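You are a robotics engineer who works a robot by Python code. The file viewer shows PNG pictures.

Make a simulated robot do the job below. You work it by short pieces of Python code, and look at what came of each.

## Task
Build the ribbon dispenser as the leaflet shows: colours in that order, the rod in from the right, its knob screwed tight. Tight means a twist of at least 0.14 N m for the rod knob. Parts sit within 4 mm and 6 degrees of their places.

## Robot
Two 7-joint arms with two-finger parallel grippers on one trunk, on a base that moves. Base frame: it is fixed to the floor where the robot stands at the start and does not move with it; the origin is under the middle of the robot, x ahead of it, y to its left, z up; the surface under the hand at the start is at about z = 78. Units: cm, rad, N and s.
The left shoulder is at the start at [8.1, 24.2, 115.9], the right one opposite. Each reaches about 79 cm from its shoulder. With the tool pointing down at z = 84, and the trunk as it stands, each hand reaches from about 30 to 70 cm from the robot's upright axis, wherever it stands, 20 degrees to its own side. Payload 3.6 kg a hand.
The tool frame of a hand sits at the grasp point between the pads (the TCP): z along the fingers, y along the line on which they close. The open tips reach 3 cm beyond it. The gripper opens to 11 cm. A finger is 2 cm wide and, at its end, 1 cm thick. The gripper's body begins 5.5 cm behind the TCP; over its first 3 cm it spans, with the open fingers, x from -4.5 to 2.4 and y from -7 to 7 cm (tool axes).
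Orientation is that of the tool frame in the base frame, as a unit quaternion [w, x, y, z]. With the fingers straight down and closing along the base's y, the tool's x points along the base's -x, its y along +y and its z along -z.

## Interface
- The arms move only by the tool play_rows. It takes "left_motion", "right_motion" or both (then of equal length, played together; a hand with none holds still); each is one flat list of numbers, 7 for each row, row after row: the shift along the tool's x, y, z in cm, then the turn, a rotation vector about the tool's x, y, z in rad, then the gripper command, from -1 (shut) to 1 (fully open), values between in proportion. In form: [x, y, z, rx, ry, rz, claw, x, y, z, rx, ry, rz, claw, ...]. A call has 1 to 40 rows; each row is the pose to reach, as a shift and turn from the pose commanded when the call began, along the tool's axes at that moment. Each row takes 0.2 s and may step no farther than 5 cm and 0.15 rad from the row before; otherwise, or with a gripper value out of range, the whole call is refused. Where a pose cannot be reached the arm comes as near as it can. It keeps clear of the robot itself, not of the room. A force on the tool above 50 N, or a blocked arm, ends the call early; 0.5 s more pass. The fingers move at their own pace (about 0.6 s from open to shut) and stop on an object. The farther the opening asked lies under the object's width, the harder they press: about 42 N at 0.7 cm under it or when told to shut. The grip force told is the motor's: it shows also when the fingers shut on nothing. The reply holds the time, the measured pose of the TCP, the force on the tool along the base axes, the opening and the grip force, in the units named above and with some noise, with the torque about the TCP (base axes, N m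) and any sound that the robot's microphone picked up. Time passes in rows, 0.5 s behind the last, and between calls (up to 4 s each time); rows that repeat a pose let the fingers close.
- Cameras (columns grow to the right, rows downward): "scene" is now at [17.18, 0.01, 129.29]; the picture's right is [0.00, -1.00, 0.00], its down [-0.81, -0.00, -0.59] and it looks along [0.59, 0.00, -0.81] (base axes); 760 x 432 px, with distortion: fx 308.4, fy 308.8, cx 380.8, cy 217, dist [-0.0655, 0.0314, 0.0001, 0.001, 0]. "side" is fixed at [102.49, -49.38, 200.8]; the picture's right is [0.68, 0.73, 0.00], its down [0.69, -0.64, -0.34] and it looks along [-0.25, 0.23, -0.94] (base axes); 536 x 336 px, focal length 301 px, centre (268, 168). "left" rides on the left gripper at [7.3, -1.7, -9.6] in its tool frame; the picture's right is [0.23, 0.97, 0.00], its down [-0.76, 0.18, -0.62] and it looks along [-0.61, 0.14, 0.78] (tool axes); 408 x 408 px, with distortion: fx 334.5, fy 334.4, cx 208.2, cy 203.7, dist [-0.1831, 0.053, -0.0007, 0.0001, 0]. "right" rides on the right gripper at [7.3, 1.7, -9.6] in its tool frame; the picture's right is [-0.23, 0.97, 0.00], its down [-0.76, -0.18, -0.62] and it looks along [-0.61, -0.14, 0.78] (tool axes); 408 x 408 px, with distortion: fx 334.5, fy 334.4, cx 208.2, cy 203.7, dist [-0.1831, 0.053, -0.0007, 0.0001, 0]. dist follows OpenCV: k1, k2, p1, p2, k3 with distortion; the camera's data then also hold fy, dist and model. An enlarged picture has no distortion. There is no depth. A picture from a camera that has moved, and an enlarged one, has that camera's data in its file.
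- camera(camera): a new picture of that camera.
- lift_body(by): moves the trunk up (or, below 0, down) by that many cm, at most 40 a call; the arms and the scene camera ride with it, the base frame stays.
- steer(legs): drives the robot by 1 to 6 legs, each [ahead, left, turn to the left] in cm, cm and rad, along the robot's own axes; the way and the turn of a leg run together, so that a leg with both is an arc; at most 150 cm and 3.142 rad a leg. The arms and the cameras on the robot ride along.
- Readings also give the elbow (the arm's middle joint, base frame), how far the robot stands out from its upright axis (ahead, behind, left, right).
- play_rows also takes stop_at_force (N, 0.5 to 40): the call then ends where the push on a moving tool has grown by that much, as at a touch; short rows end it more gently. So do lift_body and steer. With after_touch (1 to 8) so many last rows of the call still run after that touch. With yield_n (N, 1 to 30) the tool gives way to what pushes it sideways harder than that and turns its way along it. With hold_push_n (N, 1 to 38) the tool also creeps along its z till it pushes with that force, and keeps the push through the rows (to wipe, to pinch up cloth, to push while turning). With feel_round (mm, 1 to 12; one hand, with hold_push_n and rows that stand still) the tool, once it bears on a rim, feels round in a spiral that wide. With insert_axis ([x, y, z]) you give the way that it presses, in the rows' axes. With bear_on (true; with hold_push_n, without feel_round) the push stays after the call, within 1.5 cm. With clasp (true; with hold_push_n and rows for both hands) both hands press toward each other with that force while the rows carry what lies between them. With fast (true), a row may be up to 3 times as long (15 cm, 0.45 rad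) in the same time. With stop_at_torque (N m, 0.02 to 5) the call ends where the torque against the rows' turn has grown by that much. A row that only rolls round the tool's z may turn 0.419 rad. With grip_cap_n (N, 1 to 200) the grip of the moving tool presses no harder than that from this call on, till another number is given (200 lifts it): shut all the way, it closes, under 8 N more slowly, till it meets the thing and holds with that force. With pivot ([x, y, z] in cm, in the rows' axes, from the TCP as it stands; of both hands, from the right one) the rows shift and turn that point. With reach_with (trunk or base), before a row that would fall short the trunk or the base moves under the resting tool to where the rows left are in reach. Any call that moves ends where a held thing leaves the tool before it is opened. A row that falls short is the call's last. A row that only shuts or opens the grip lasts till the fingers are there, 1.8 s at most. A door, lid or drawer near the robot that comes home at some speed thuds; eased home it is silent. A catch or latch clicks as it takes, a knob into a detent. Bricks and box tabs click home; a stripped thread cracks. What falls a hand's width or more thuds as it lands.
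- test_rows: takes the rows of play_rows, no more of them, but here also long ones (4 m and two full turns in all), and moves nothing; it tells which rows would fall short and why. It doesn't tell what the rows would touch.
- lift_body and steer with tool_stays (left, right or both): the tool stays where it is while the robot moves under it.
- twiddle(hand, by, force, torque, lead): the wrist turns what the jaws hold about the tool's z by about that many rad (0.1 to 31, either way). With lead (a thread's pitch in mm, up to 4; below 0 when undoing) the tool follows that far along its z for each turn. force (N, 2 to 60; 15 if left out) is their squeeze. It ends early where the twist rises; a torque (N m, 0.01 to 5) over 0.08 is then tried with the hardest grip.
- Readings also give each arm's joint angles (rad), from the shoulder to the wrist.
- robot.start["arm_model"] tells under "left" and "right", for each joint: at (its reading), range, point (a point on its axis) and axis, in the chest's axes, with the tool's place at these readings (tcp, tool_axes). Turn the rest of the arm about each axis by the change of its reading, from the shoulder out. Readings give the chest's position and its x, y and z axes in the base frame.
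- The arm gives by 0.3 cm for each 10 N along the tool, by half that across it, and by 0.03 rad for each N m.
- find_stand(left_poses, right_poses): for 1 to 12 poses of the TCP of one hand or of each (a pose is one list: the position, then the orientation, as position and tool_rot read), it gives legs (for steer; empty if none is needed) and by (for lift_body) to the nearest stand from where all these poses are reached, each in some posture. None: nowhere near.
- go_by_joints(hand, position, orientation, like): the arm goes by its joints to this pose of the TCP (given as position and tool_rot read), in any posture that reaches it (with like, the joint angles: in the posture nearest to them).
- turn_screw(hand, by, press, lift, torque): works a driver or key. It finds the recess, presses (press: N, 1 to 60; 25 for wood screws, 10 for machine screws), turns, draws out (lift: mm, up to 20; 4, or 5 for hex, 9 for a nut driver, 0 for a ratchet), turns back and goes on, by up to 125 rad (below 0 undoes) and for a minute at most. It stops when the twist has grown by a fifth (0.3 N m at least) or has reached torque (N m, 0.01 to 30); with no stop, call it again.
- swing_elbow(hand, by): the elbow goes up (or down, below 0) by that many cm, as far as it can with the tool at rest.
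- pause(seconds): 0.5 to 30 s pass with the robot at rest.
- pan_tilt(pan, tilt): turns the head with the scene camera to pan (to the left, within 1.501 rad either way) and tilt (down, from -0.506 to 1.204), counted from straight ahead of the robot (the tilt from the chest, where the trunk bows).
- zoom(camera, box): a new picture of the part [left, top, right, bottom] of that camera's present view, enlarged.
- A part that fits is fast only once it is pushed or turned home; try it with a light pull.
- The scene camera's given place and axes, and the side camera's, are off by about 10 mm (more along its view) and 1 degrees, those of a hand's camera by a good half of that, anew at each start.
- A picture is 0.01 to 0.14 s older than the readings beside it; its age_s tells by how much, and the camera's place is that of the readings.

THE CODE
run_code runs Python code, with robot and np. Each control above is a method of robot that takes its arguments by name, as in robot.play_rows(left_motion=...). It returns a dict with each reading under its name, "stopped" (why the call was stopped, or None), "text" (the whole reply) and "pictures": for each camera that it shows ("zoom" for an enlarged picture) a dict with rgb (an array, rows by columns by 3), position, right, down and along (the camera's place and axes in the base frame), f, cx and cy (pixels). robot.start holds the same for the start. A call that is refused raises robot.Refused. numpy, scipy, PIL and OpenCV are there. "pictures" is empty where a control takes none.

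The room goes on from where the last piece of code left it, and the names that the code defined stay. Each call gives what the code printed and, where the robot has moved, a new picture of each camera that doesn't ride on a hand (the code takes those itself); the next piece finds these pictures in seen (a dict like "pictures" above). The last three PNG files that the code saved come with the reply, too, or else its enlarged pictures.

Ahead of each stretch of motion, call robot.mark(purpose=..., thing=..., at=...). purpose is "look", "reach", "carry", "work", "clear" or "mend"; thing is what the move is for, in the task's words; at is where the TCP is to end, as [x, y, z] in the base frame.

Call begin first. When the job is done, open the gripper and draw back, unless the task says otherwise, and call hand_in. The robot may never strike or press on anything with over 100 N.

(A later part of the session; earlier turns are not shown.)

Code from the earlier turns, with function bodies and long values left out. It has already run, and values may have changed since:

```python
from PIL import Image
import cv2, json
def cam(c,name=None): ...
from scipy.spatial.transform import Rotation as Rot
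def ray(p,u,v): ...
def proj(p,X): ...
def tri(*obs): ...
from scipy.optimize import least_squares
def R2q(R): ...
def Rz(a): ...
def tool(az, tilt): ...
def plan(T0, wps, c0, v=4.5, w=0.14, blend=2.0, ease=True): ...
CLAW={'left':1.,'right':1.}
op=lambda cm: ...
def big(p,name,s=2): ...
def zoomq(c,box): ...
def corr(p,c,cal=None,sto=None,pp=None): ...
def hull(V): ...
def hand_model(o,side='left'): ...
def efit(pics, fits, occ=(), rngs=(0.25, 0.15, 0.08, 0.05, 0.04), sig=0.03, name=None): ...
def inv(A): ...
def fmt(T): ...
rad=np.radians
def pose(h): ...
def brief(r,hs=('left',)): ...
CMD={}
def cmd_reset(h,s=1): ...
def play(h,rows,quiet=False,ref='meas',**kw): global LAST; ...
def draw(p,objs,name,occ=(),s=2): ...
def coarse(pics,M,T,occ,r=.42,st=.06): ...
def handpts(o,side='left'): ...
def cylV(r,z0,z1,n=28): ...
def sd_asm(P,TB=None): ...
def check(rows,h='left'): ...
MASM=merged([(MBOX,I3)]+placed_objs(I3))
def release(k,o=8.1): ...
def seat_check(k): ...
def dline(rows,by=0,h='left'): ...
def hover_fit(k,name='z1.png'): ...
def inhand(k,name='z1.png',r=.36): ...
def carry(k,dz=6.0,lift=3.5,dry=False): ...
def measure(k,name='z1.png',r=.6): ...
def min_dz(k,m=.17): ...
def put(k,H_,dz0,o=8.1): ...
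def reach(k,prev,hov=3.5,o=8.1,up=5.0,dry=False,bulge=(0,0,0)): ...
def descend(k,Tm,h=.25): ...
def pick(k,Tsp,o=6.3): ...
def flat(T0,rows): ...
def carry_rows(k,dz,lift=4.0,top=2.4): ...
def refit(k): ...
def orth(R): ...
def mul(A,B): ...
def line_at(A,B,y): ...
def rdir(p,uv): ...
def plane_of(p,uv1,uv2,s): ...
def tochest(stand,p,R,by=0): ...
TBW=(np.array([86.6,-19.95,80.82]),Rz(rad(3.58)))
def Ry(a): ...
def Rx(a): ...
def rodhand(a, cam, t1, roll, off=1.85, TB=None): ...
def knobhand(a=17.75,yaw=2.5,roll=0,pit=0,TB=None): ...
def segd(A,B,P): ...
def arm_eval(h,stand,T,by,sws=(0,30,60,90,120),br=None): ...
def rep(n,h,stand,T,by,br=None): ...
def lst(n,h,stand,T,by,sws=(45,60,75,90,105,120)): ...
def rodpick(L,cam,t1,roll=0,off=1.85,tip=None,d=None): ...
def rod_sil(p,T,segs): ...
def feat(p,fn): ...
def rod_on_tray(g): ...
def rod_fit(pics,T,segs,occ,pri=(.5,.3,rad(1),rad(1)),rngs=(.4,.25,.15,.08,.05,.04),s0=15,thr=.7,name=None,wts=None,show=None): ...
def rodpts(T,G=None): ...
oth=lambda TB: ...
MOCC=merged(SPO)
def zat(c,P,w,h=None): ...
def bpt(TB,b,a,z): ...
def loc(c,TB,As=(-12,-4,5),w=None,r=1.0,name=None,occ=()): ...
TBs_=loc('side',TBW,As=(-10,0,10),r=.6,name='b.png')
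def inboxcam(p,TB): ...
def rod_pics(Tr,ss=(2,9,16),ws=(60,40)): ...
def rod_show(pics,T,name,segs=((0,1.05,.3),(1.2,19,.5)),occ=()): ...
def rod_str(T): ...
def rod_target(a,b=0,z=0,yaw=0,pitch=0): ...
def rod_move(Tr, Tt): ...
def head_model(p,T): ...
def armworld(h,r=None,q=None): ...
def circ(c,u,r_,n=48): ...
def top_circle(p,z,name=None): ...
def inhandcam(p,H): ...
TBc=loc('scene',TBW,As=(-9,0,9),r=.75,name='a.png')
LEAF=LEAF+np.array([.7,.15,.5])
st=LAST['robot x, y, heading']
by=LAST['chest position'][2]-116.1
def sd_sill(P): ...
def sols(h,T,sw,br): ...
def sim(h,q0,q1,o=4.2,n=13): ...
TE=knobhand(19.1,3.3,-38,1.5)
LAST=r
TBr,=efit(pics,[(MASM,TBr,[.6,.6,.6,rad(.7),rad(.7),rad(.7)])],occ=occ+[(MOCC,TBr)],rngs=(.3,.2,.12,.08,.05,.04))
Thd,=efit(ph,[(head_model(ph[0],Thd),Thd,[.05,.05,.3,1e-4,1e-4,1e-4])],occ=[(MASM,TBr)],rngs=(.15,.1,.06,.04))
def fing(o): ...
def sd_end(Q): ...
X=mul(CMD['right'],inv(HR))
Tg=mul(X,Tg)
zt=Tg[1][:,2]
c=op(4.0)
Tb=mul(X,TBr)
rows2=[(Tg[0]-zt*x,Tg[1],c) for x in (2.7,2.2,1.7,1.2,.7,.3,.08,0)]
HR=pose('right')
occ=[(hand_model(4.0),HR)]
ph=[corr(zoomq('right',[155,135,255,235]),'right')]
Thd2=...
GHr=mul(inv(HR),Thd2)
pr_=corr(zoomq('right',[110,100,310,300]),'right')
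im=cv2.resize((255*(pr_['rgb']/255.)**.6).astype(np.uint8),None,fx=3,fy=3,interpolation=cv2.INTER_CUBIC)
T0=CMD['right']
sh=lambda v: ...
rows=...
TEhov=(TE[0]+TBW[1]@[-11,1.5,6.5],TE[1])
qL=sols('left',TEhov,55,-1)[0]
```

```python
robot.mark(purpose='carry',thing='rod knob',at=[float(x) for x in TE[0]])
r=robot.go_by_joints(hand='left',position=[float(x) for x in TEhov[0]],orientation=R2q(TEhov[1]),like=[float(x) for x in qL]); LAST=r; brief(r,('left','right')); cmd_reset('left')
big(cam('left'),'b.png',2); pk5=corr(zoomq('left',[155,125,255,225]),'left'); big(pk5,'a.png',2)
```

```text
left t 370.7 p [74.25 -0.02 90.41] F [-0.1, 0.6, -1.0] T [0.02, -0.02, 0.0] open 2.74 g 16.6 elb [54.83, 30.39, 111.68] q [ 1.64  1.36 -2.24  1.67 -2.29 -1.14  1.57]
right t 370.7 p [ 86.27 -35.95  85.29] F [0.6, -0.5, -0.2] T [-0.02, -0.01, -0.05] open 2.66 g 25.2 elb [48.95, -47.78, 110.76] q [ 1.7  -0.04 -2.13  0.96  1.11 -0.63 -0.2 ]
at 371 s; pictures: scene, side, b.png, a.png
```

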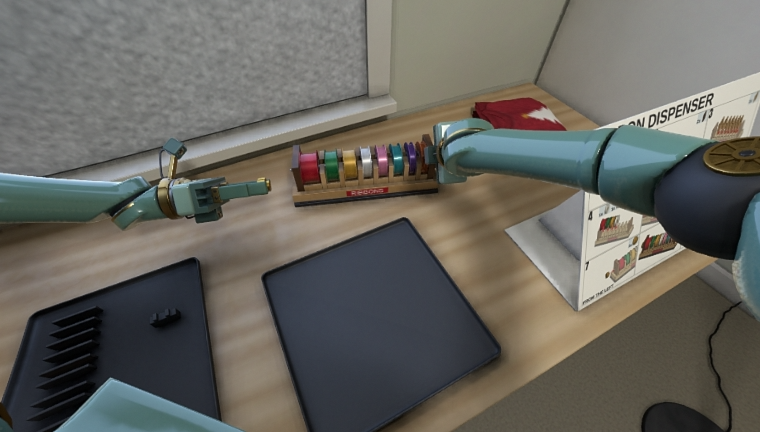

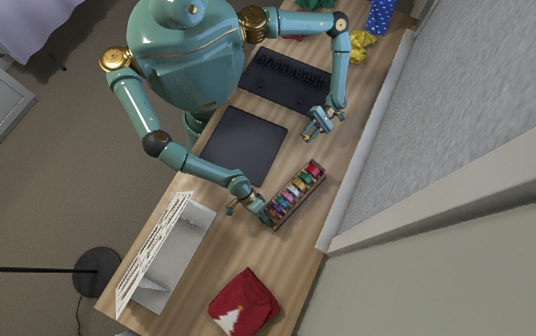

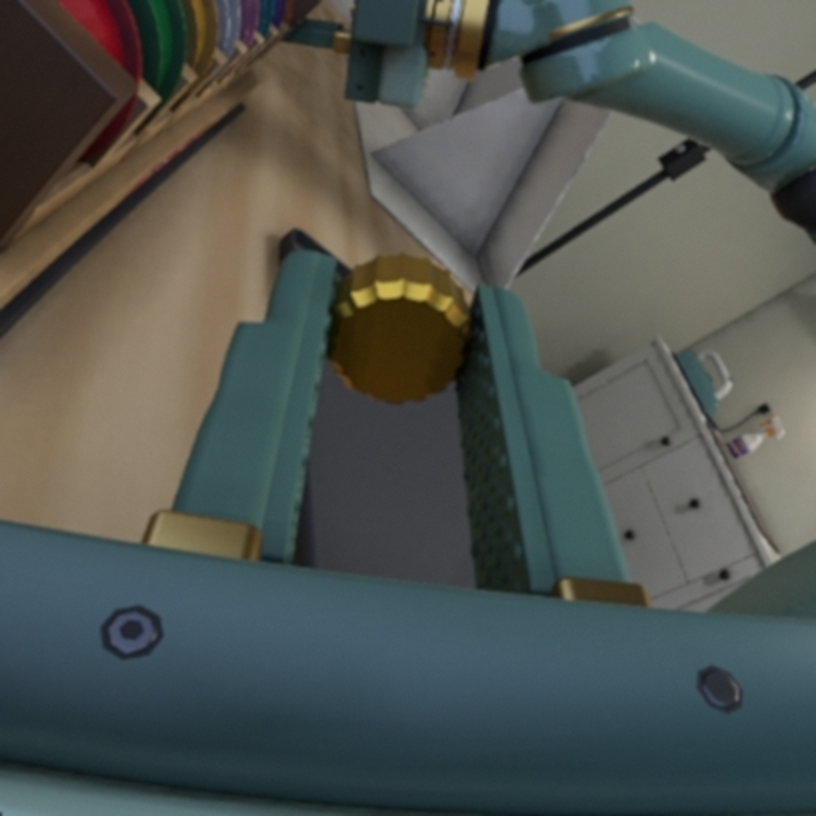

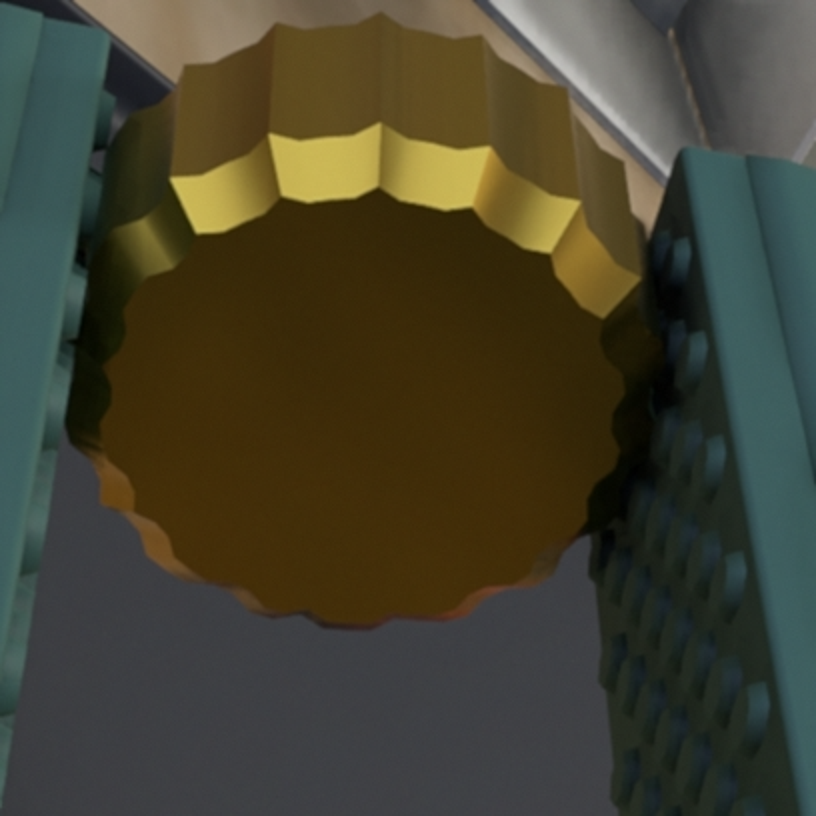

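```python
GK=np.array([0.0,-.08,3.25])   # collar face centre in the hand
def khand(a,b=0,z=0,roll=-38,yaw=3.3,pit=1.5,TB=None):
    # hand pose with the knob's collar face at (b,a,3.1+z)
    R=Rz(rad(yaw))@Rx(pit)@tool(-90,90)@Rz(rad(roll)); return mul(TB or TBW,(np.array([b,a,3.1+z])-R@GK,R))
Tg=khand(16.4,-2.5,.6,TB=(np.array([86.45,-19.9,80.82]),TBW[1])); c=CLAW['left']
rows=plan(CMD['left'],[(Tg[0]+[-1.2,.2,.9],Tg[1],c)],c,v=2.6)+[(Tg[0]+np.array([-1.2,.2,.9])*s,Tg[1],c) for s in (.45,.12,0)]
print(dline(rows)); print([round(sd_asm(handpts(2.8)@R.T+p,TBW).min(),1) for p,R,_ in rows],[round((handpts(2.8)@R.T+p)[:,2].min()-77.9,1) for p,R,_ in rows],[round(sd_sill((p-19*R[:,2])[None])[0]-4.65,1) for p,R,_ in rows])
if check(rows):
    r=play('left',rows,ref='cmd'); big(cam('left'),'b.png',2); big(zoomq('side',[315,105,385,175]),'a.png',3); big(zoomq('scene',[170,130,320,215]),'c.png',2)
```

```text
46 49 51 53 53 54 55 55
[np.float64(5.2), np.float64(3.5), np.float64(2.7), np.float64(1.9), np.float64(1.6), np.float64(1.3), np.float64(1.1), np.float64(1.1)] [np.float64(6.5), np.float64(5.1), np.float64(3.7), np.float64(2.7), np.float64(2.3), np.float64(1.8), np.float64(1.5), np.float64(1.4)] [np.float64(10.6), np.float64(8.4), np.float64(6.2), np.float64(4.6), np.float64(4.0), np.float64(3.4), np.float64(3.0), np.float64(2.9)]
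8 every row is in reach
left t 372.5 p [82.53 -0.59 84.72] F [-1.0, -0.8, -1.3] T [0.03, 0.0, -0.04] open 2.74 g 16.8 elb [60.98, 23.02, 106.41] q [ 1.41  1.01 -2.14  1.09 -2.07 -1.47  1.75]
at 373 s; pictures: scene, side, b.png, a.png, c.png
```

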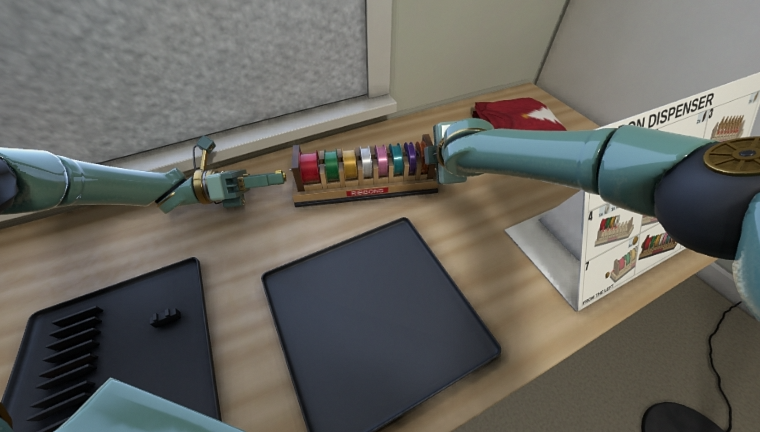

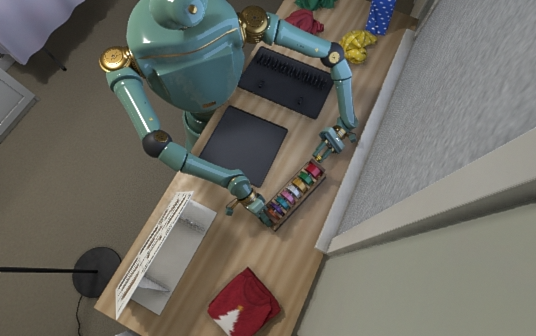

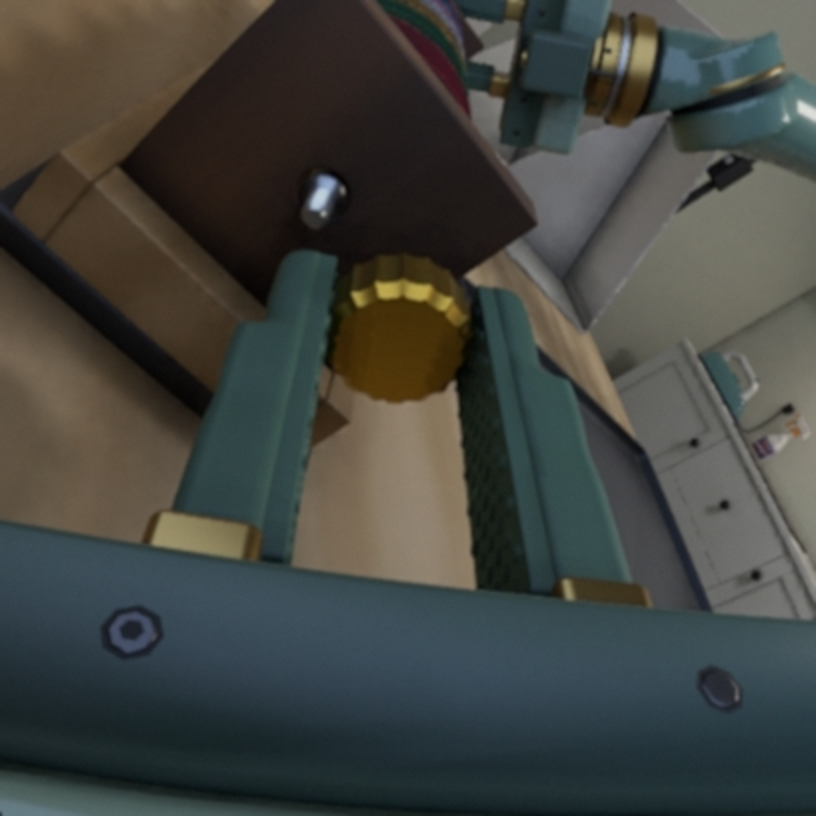

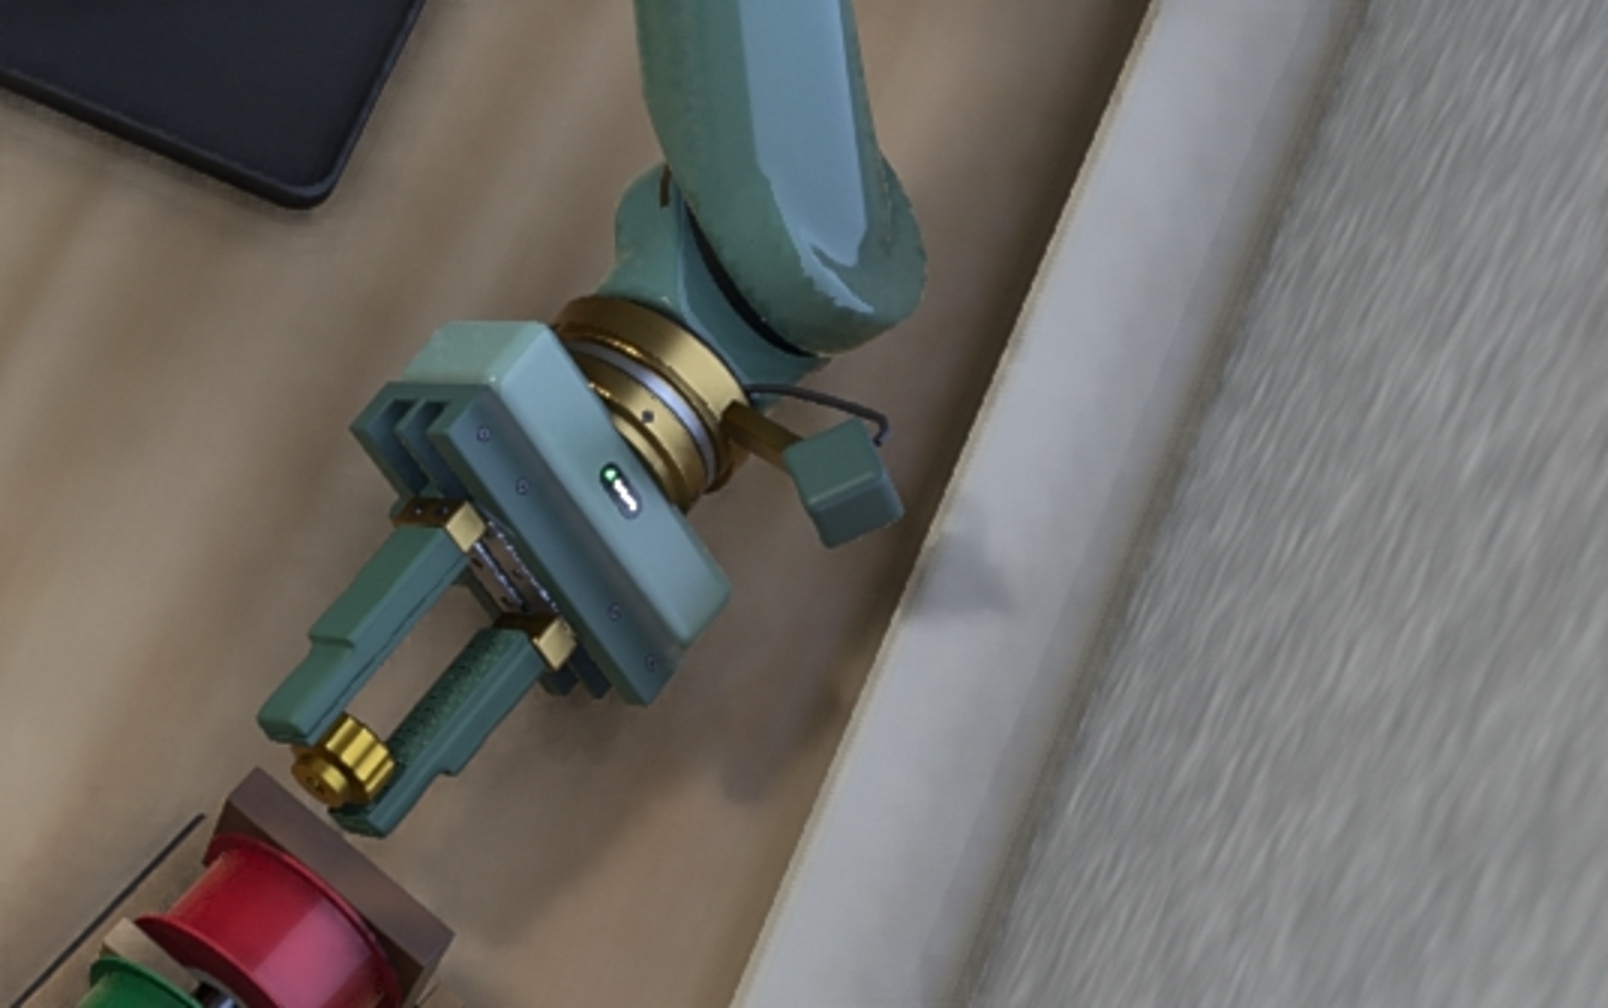

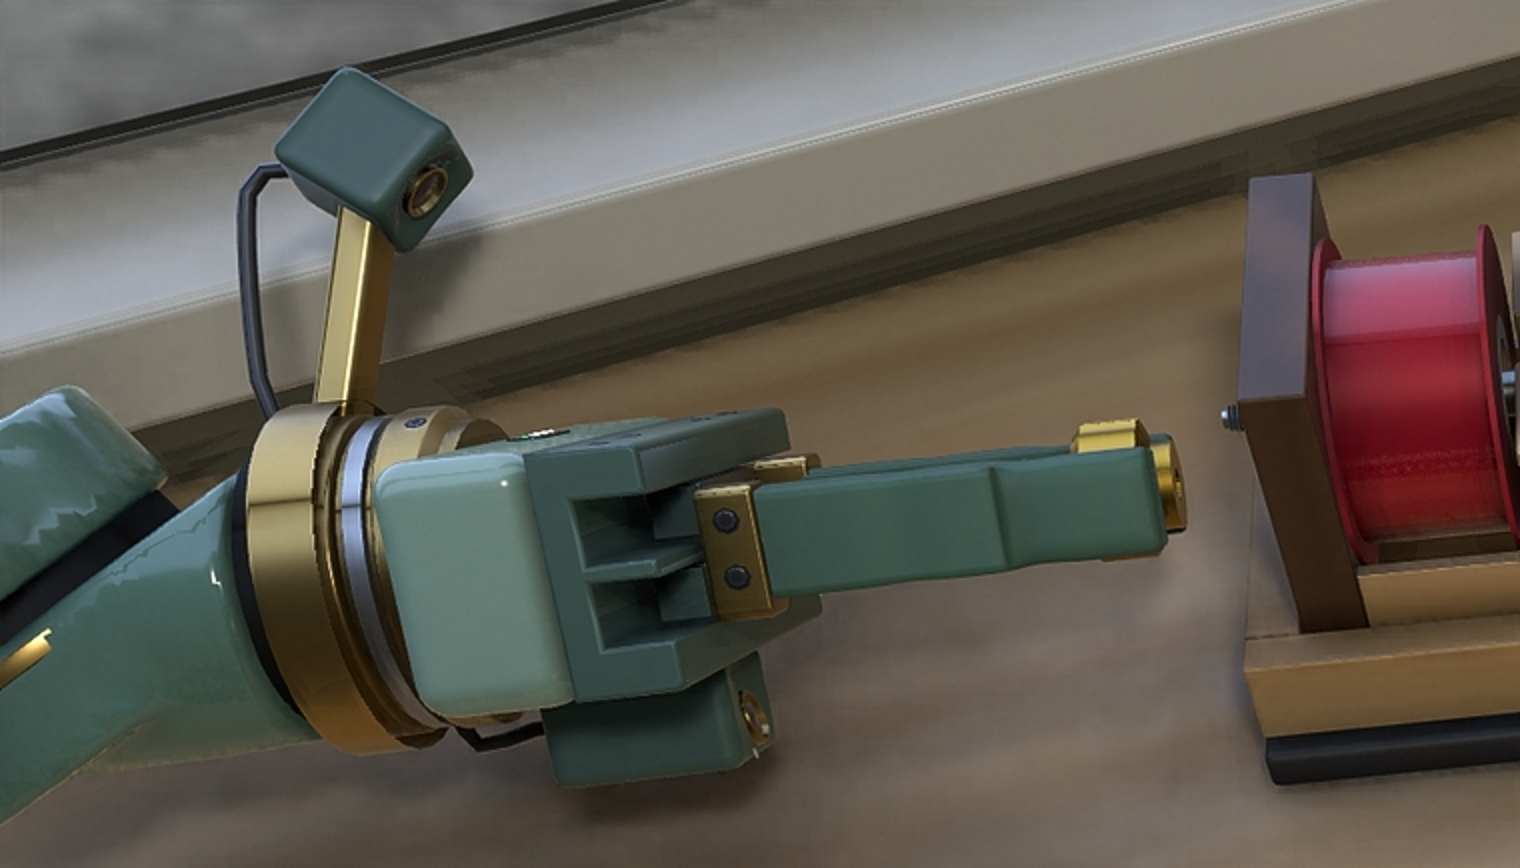

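```python
H_=pose('left'); MK=dict(H=[hull(np.vstack([cylV(1.43,1.73,2.8),cylV(1.2,1.55,1.56)])),hull(cylV(.9,2.8,3.25))],E=np.zeros((0,2,3))); occ=[(hand_model(2.74),H_),(MK,mul(H_,(np.array([0,-.08,0]),np.eye(3))))]
pics=[corr(zoomq('left',b),'left') for b in ([0,50,110,160],[55,0,165,110],[170,0,280,110],[190,60,300,170],[60,130,180,250])]
TBl=coarse(pics,MASM,(np.array([86.45,-19.9,80.82]),TBW[1]),occ+[(MOCC,TBW)],r=.6,st=.08)
TBl,=efit(pics,[(MASM,TBl,[.4,.4,.4,rad(.5),rad(.5),rad(.5)])],occ=occ+[(MOCC,TBl)],rngs=(.2,.12,.08,.05,.04)); print(fmt(TBl))
draw(corr(cam('left'),'left'),[(MASM,TBl)],'a.png',occ=occ+[(MOCC,TBl)])
TBc=loc('scene',TBc,As=(12,4,-3),r=0); TBs_=loc('side',TBs_,As=(10,2,-5),r=0)
VL=inboxcam(corr(zoomq('left',[135,75,187,127]),'left'),TBl); VC=inboxcam(zat('scene',bpt(TBc,-1.2,16.3,3.4),34),TBc); VS=inboxcam(zat('side',bpt(TBs_,-1.6,16.4,3.6),20),TBs_)
Hb=mul(inv(TBl),H_); kc=Hb[0]+Hb[1]@GK; print('collar in box',np.round(kc,2),'axis',np.degrees(Hb[1][:,2]))
def ov(p,items,Wd):
    k=Wd/p['rgb'].shape[1]; im=cv2.resize((255*(p['rgb']/255.)**.7).astype(np.uint8),None,fx=k,fy=k,interpolation=cv2.INTER_CUBIC)
    for P,col in items:
        for u,v in (proj(p,P)+.5)*k:
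            if abs(u)<1e4 and abs(v)<1e4: cv2.circle(im,(int(u),int(v)),1,col,-1)
    return im
ya=np.array([0,1.,0])
it=[(circ(np.array([0,14.5,3.1]),ya,.6,24),(255,0,255)),(circ(np.array([0,15.7,3.0]),ya,.22,14),(255,0,0)),(circ(kc,Hb[1][:,2],.9,30),(0,255,255)),(circ(kc,Hb[1][:,2],.28,12),(0,255,255))]
A_=ov(VL,it[:2],800); B_=ov(VC,it,800); C_=ov(VS,it,800); col2=np.vstack([B_,C_]); Image.fromarray(np.hstack([np.pad(A_,((0,col2.shape[0]-800),(0,0),(0,0))),col2])).save('b.png')
```

```text
coarse [1010.84    0.28    0.04]
 fit 0 n 285 med 0.011 shift [-0.01 -0.34 -0.1 ] rot [ 0.03  0.52 -0.17]
[ 86.26 -20.24  80.92] rot [0.02 0.52 3.41]
 fit 0 n 3493 med 0.015 shift [-0.03  0.    0.03] rot [-0.01  0.1   0.07]
scene [ 86.28 -19.82  80.93] rot [0.09 0.22 3.55]
 fit 0 n 3749 med 0.018 shift [ 0.01 -0.03  0.1 ] rot [-0.02 -0.15  0.01]
side [ 86.74 -19.94  81.69] rot [-0.48  0.06  3.82]
collar in box [-2.42 16.71  3.54] axis [  3.29 -57.17  -1.77]
at 373 s; pictures: a.png, b.png
```

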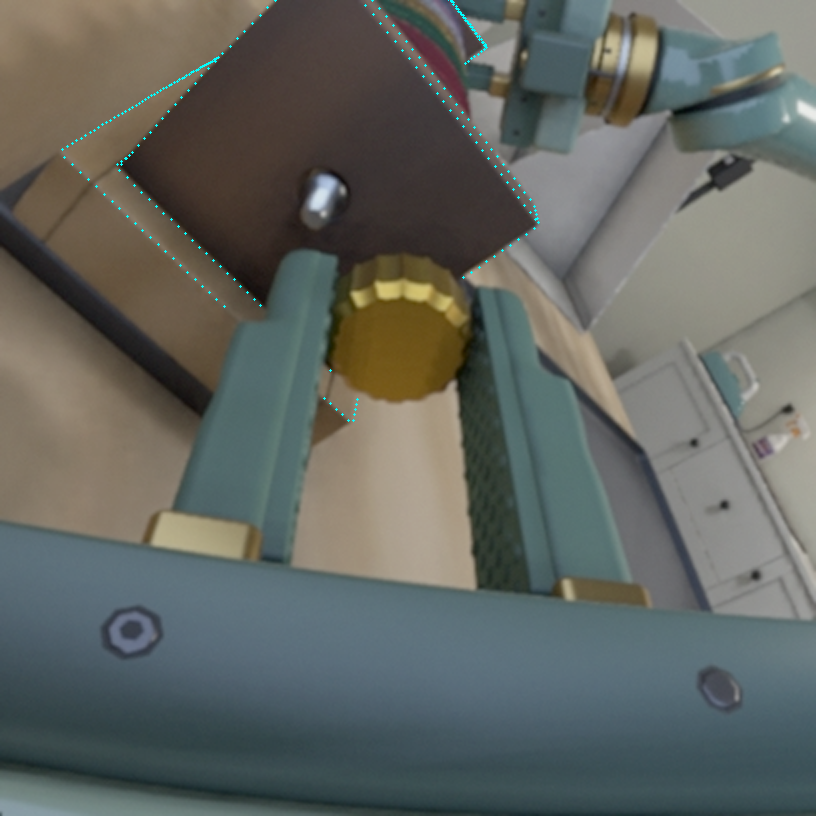

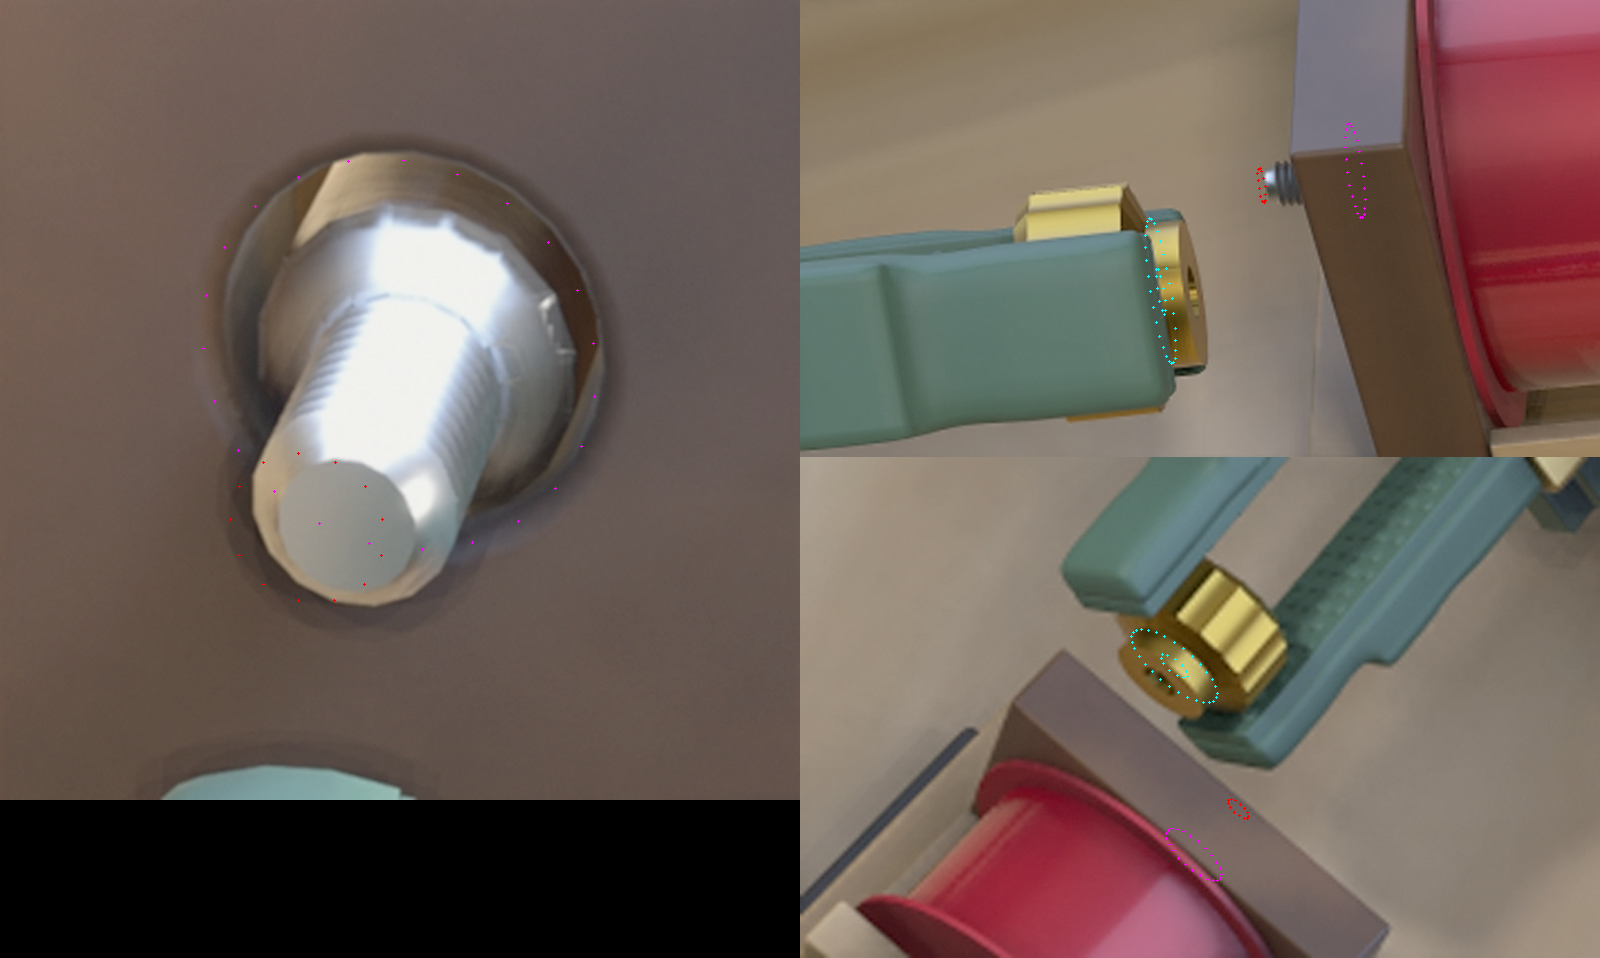

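```python
import inspect
print(GK, CLAW)
print(fmt(TBl), fmt(TBc), fmt(TBs_))
print(VL.keys(), VL['rgb'].shape, VC['rgb'].shape, VS['rgb'].shape)
```

```text
[ 0.   -0.08  3.25] {'left': -0.5545454545454545, 'right': -0.6090909090909091}
[ 86.26 -20.24  80.92] rot [0.02 0.52 3.41] [ 86.28 -19.82  80.93] rot [0.09 0.22 3.55] [ 86.74 -19.94  81.69] rot [-0.48  0.06  3.82]
dict_keys(['position', 'right', 'down', 'along', 'f', 'cx', 'cy', 'age_s', 'rgb']) (408, 408, 3) (434, 760, 3) (336, 536, 3)
at 373 s; pictures: none, as the robot has not moved
```

```python
from PIL import Image
Hl=pose('left'); print(fmt(Hl), fmt(CMD['left']))
a=ov(VL,[],800); b=ov(VC,[],800); c=ov(VS,[],800)
Image.fromarray(a).save('a.png'); Image.fromarray(b).save('b.png'); Image.fromarray(c).save('c.png')
```

```text
[82.44 -0.48 84.64] rot [ 87.74 -36.94  45.43] [82.47 -0.48 84.65] rot [ 87.65 -36.6   45.4 ]
at 373 s; pictures: a.png, b.png, c.png
```

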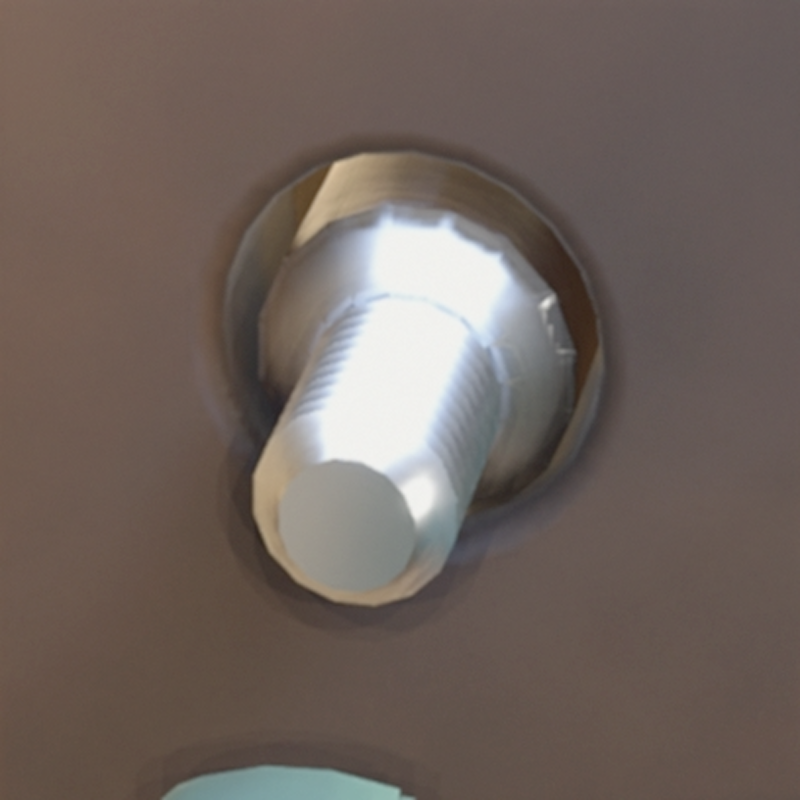

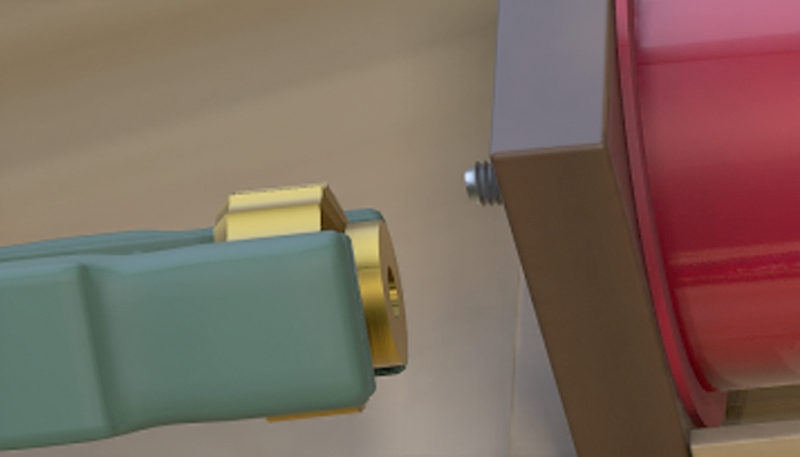

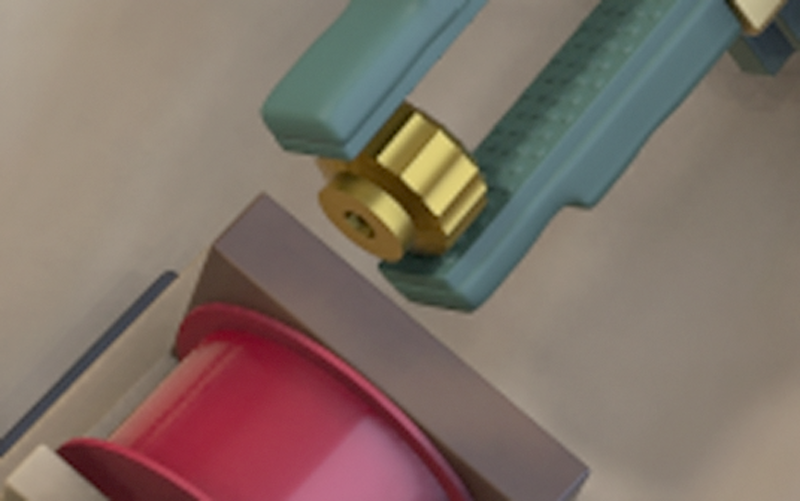

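```python
def nat(p,u,v,Wd=800): k=Wd/p['rgb'].shape[1]; return (u)/k-.5,(v)/k-.5
print(VC['f'],VS['f'],VL['f'])
print('Hb',fmt(Hb))
# everything in the hand frame
def inT(p,T): return inboxcam(p,T)
hL=inT(VL,Hb); hC=inT(VC,Hb); hS=inT(VS,Hb)
o,d=ray(hL,*nat(VL,346,526)); print('hand ray',o,d)
def res(x):
    t,zk,du,dv=x; S=o+t*d; K=np.array([0,-0.08,zk])
    return np.r_[proj(hC,S)[0]+[du,dv]-nat(VC,468,186), proj(hC,K)[0]+[du,dv]-nat(VC,393,290)]
s=least_squares(res,[15,3.4,0,0]); t,zk=s.x[:2]; S=o+t*d; print(s.x,'S in hand',S,'S box',Hb[0]+Hb[1]@S,'K box',Hb[0]+Hb[1]@np.array([0,-.08,zk]))
print('tri K box',tri((VC,*nat(VC,393,290)),(VS,*nat(VS,359,222))))
print('tri S box',tri((VC,*nat(VC,468,186)),(VL,*nat(VL,346,526))))
for tt in (14,14.5,15,15.5): print(tt,o+tt*d, Hb[0]+Hb[1]@(o+tt*d))
```

```text
4735.6 4817.8 2438.6
Hb [-2.67 19.95  3.68] rot [ 86.08 -39.75  43.27]
hand ray [ 6.84 -1.52 -8.71] [-0.4  -0.04  0.91]
[14.39  3.58  4.33  1.43] S in hand [ 1.04 -2.16  4.44] S box [-0.07 15.66  3.08] K box [-2.4  16.38  3.53]
tri K box (array([-2.45, 16.33,  3.55]), [0.01, 0.01])
tri S box (array([-0.08, 15.61,  3.05]), [0.0, 0.0])
14 [ 1.2  -2.14  4.08] [-0.01 16.02  3.22]
14.5 [ 1.   -2.16  4.54] [-0.09 15.56  3.04]
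15 [ 0.8  -2.18  5.  ] [-0.16 15.11  2.85]
15.5 [ 0.6  -2.2   5.46] [-0.24 14.65  2.66]
at 373 s; pictures: none, as the robot has not moved
```

```python
GK=np.array([0,-0.08,3.55])
Sb=np.array([-0.07,15.65,3.07]); Kb=np.array([-2.41,16.36,3.53])
D=TBl[1]@(Sb-Kb+[0,0.40,0]); print(D)
T=CMD['left']; tgt=(T[0]+D,T[1])
rows=plan(T,[(tgt[0],tgt[1],CLAW['left'])],CLAW['left'],v=1.0)
print(len(rows)); print(check(rows,'left'))
robot.mark(purpose='carry',thing='rod knob',at=[float(x) for x in tgt[0]])
r=play('left',rows,ref='cmd',stop_at_force=4)
Hl=pose('left'); print(fmt(Hl),fmt(CMD['left']))
Kw=Hl[0]+Hl[1]@GK
pc=zat('scene',Kw,64); ps=zat('side',Kw,40)
Image.fromarray(ov(pc,[],1400)).save('a.png'); Image.fromarray(ov(ps,[],1100)).save('b.png')
pl=cam('left'); Image.fromarray(ov(pl,[],816)).save('c.png')
```

```text
[ 2.35 -0.17 -0.48]
4
4 every row is in reach
True
left t 374.0 p [84.96 -0.8  84.25] F [0.5, -0.2, -0.6] T [0.05, -0.01, 0.0] open 2.74 g 16.2 elb [61.69, 20.75, 104.78] q [ 1.36  0.92 -2.11  0.91 -2.04 -1.55  1.85]
[84.89 -0.65 84.26] rot [ 87.56 -36.86  45.48] [84.85 -0.65 84.21] rot [ 87.61 -36.71  45.44]
at 374 s; pictures: scene, side, a.png, b.png, c.png
```

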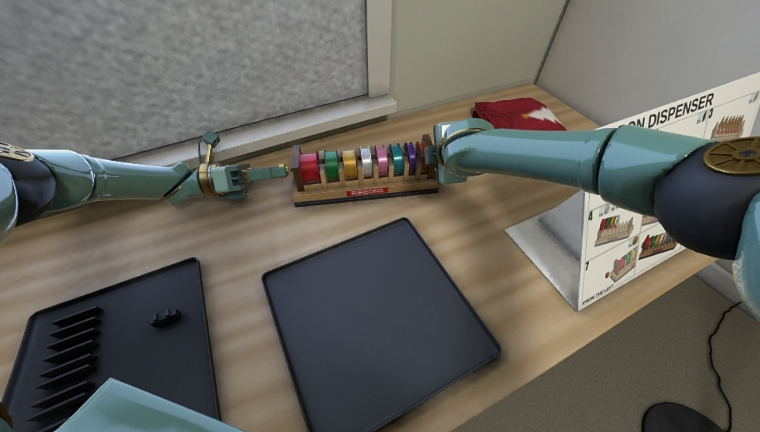

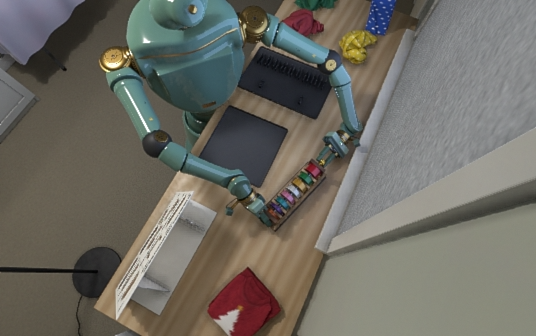

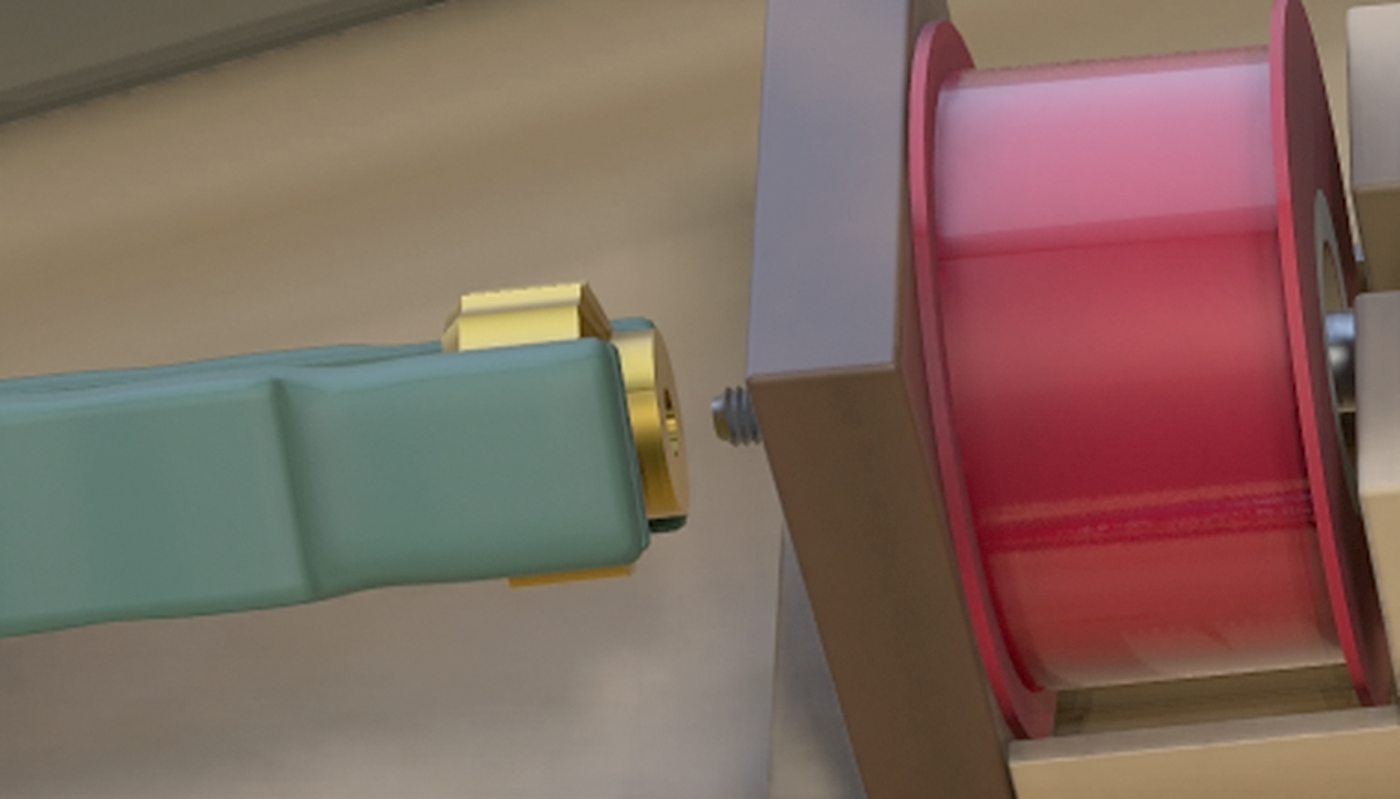

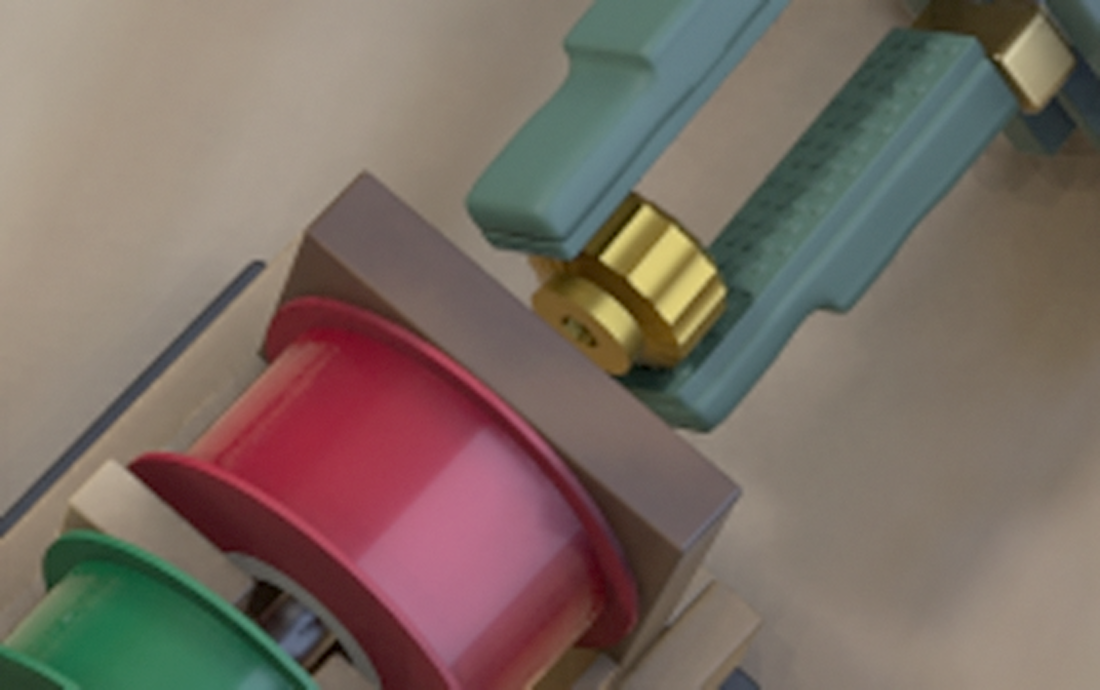

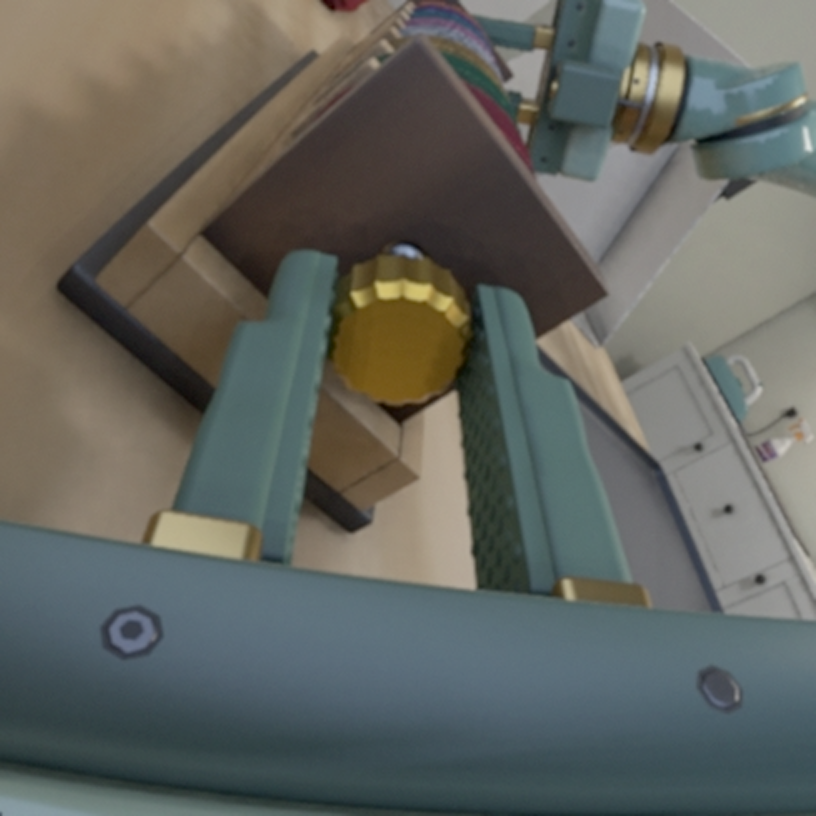

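```python
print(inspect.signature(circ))
pz=zat('left',Hl[0]+Hl[1]@np.array([0,0,3.5]),110)
Hl=pose('left')
hz=inT(pz,Hl)
th=np.linspace(0,2*np.pi,90)
def ring(c,r,R=np.eye(3)): return np.array(c)+(np.stack([r*np.cos(th),r*np.sin(th),0*th],1))@R.T
ax=Hb[1].T@np.array([0,-1.,0]); print('axis in hand',ax)
Rr=Rot.align_vectors([ax],[[0,0,1]])[0].as_matrix()
# first: hole of the plate in the older picture, relative to the tip
items=[(ring(S+ax*1.15,0.62,Rr),(0,255,255)),(ring(S,0.2,Rr),(255,0,0)),(ring(S+ax*0.1,0.3,Rr),(255,0,0))]
Image.fromarray(ov(hL,items,800)).save('a.png')
S2=GK+ax*0.4
items=[(ring(S2+ax*1.15,0.62,Rr),(0,255,255)),(ring([0,-.08,1.75],1.42),(255,0,0)),(ring([0,-.08,2.95],1.42),(255,0,255))]
Image.fromarray(ov(hz,items,1000)).save('b.png')
```

```text
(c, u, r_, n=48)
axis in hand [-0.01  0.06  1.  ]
at 374 s; pictures: a.png, b.png
```

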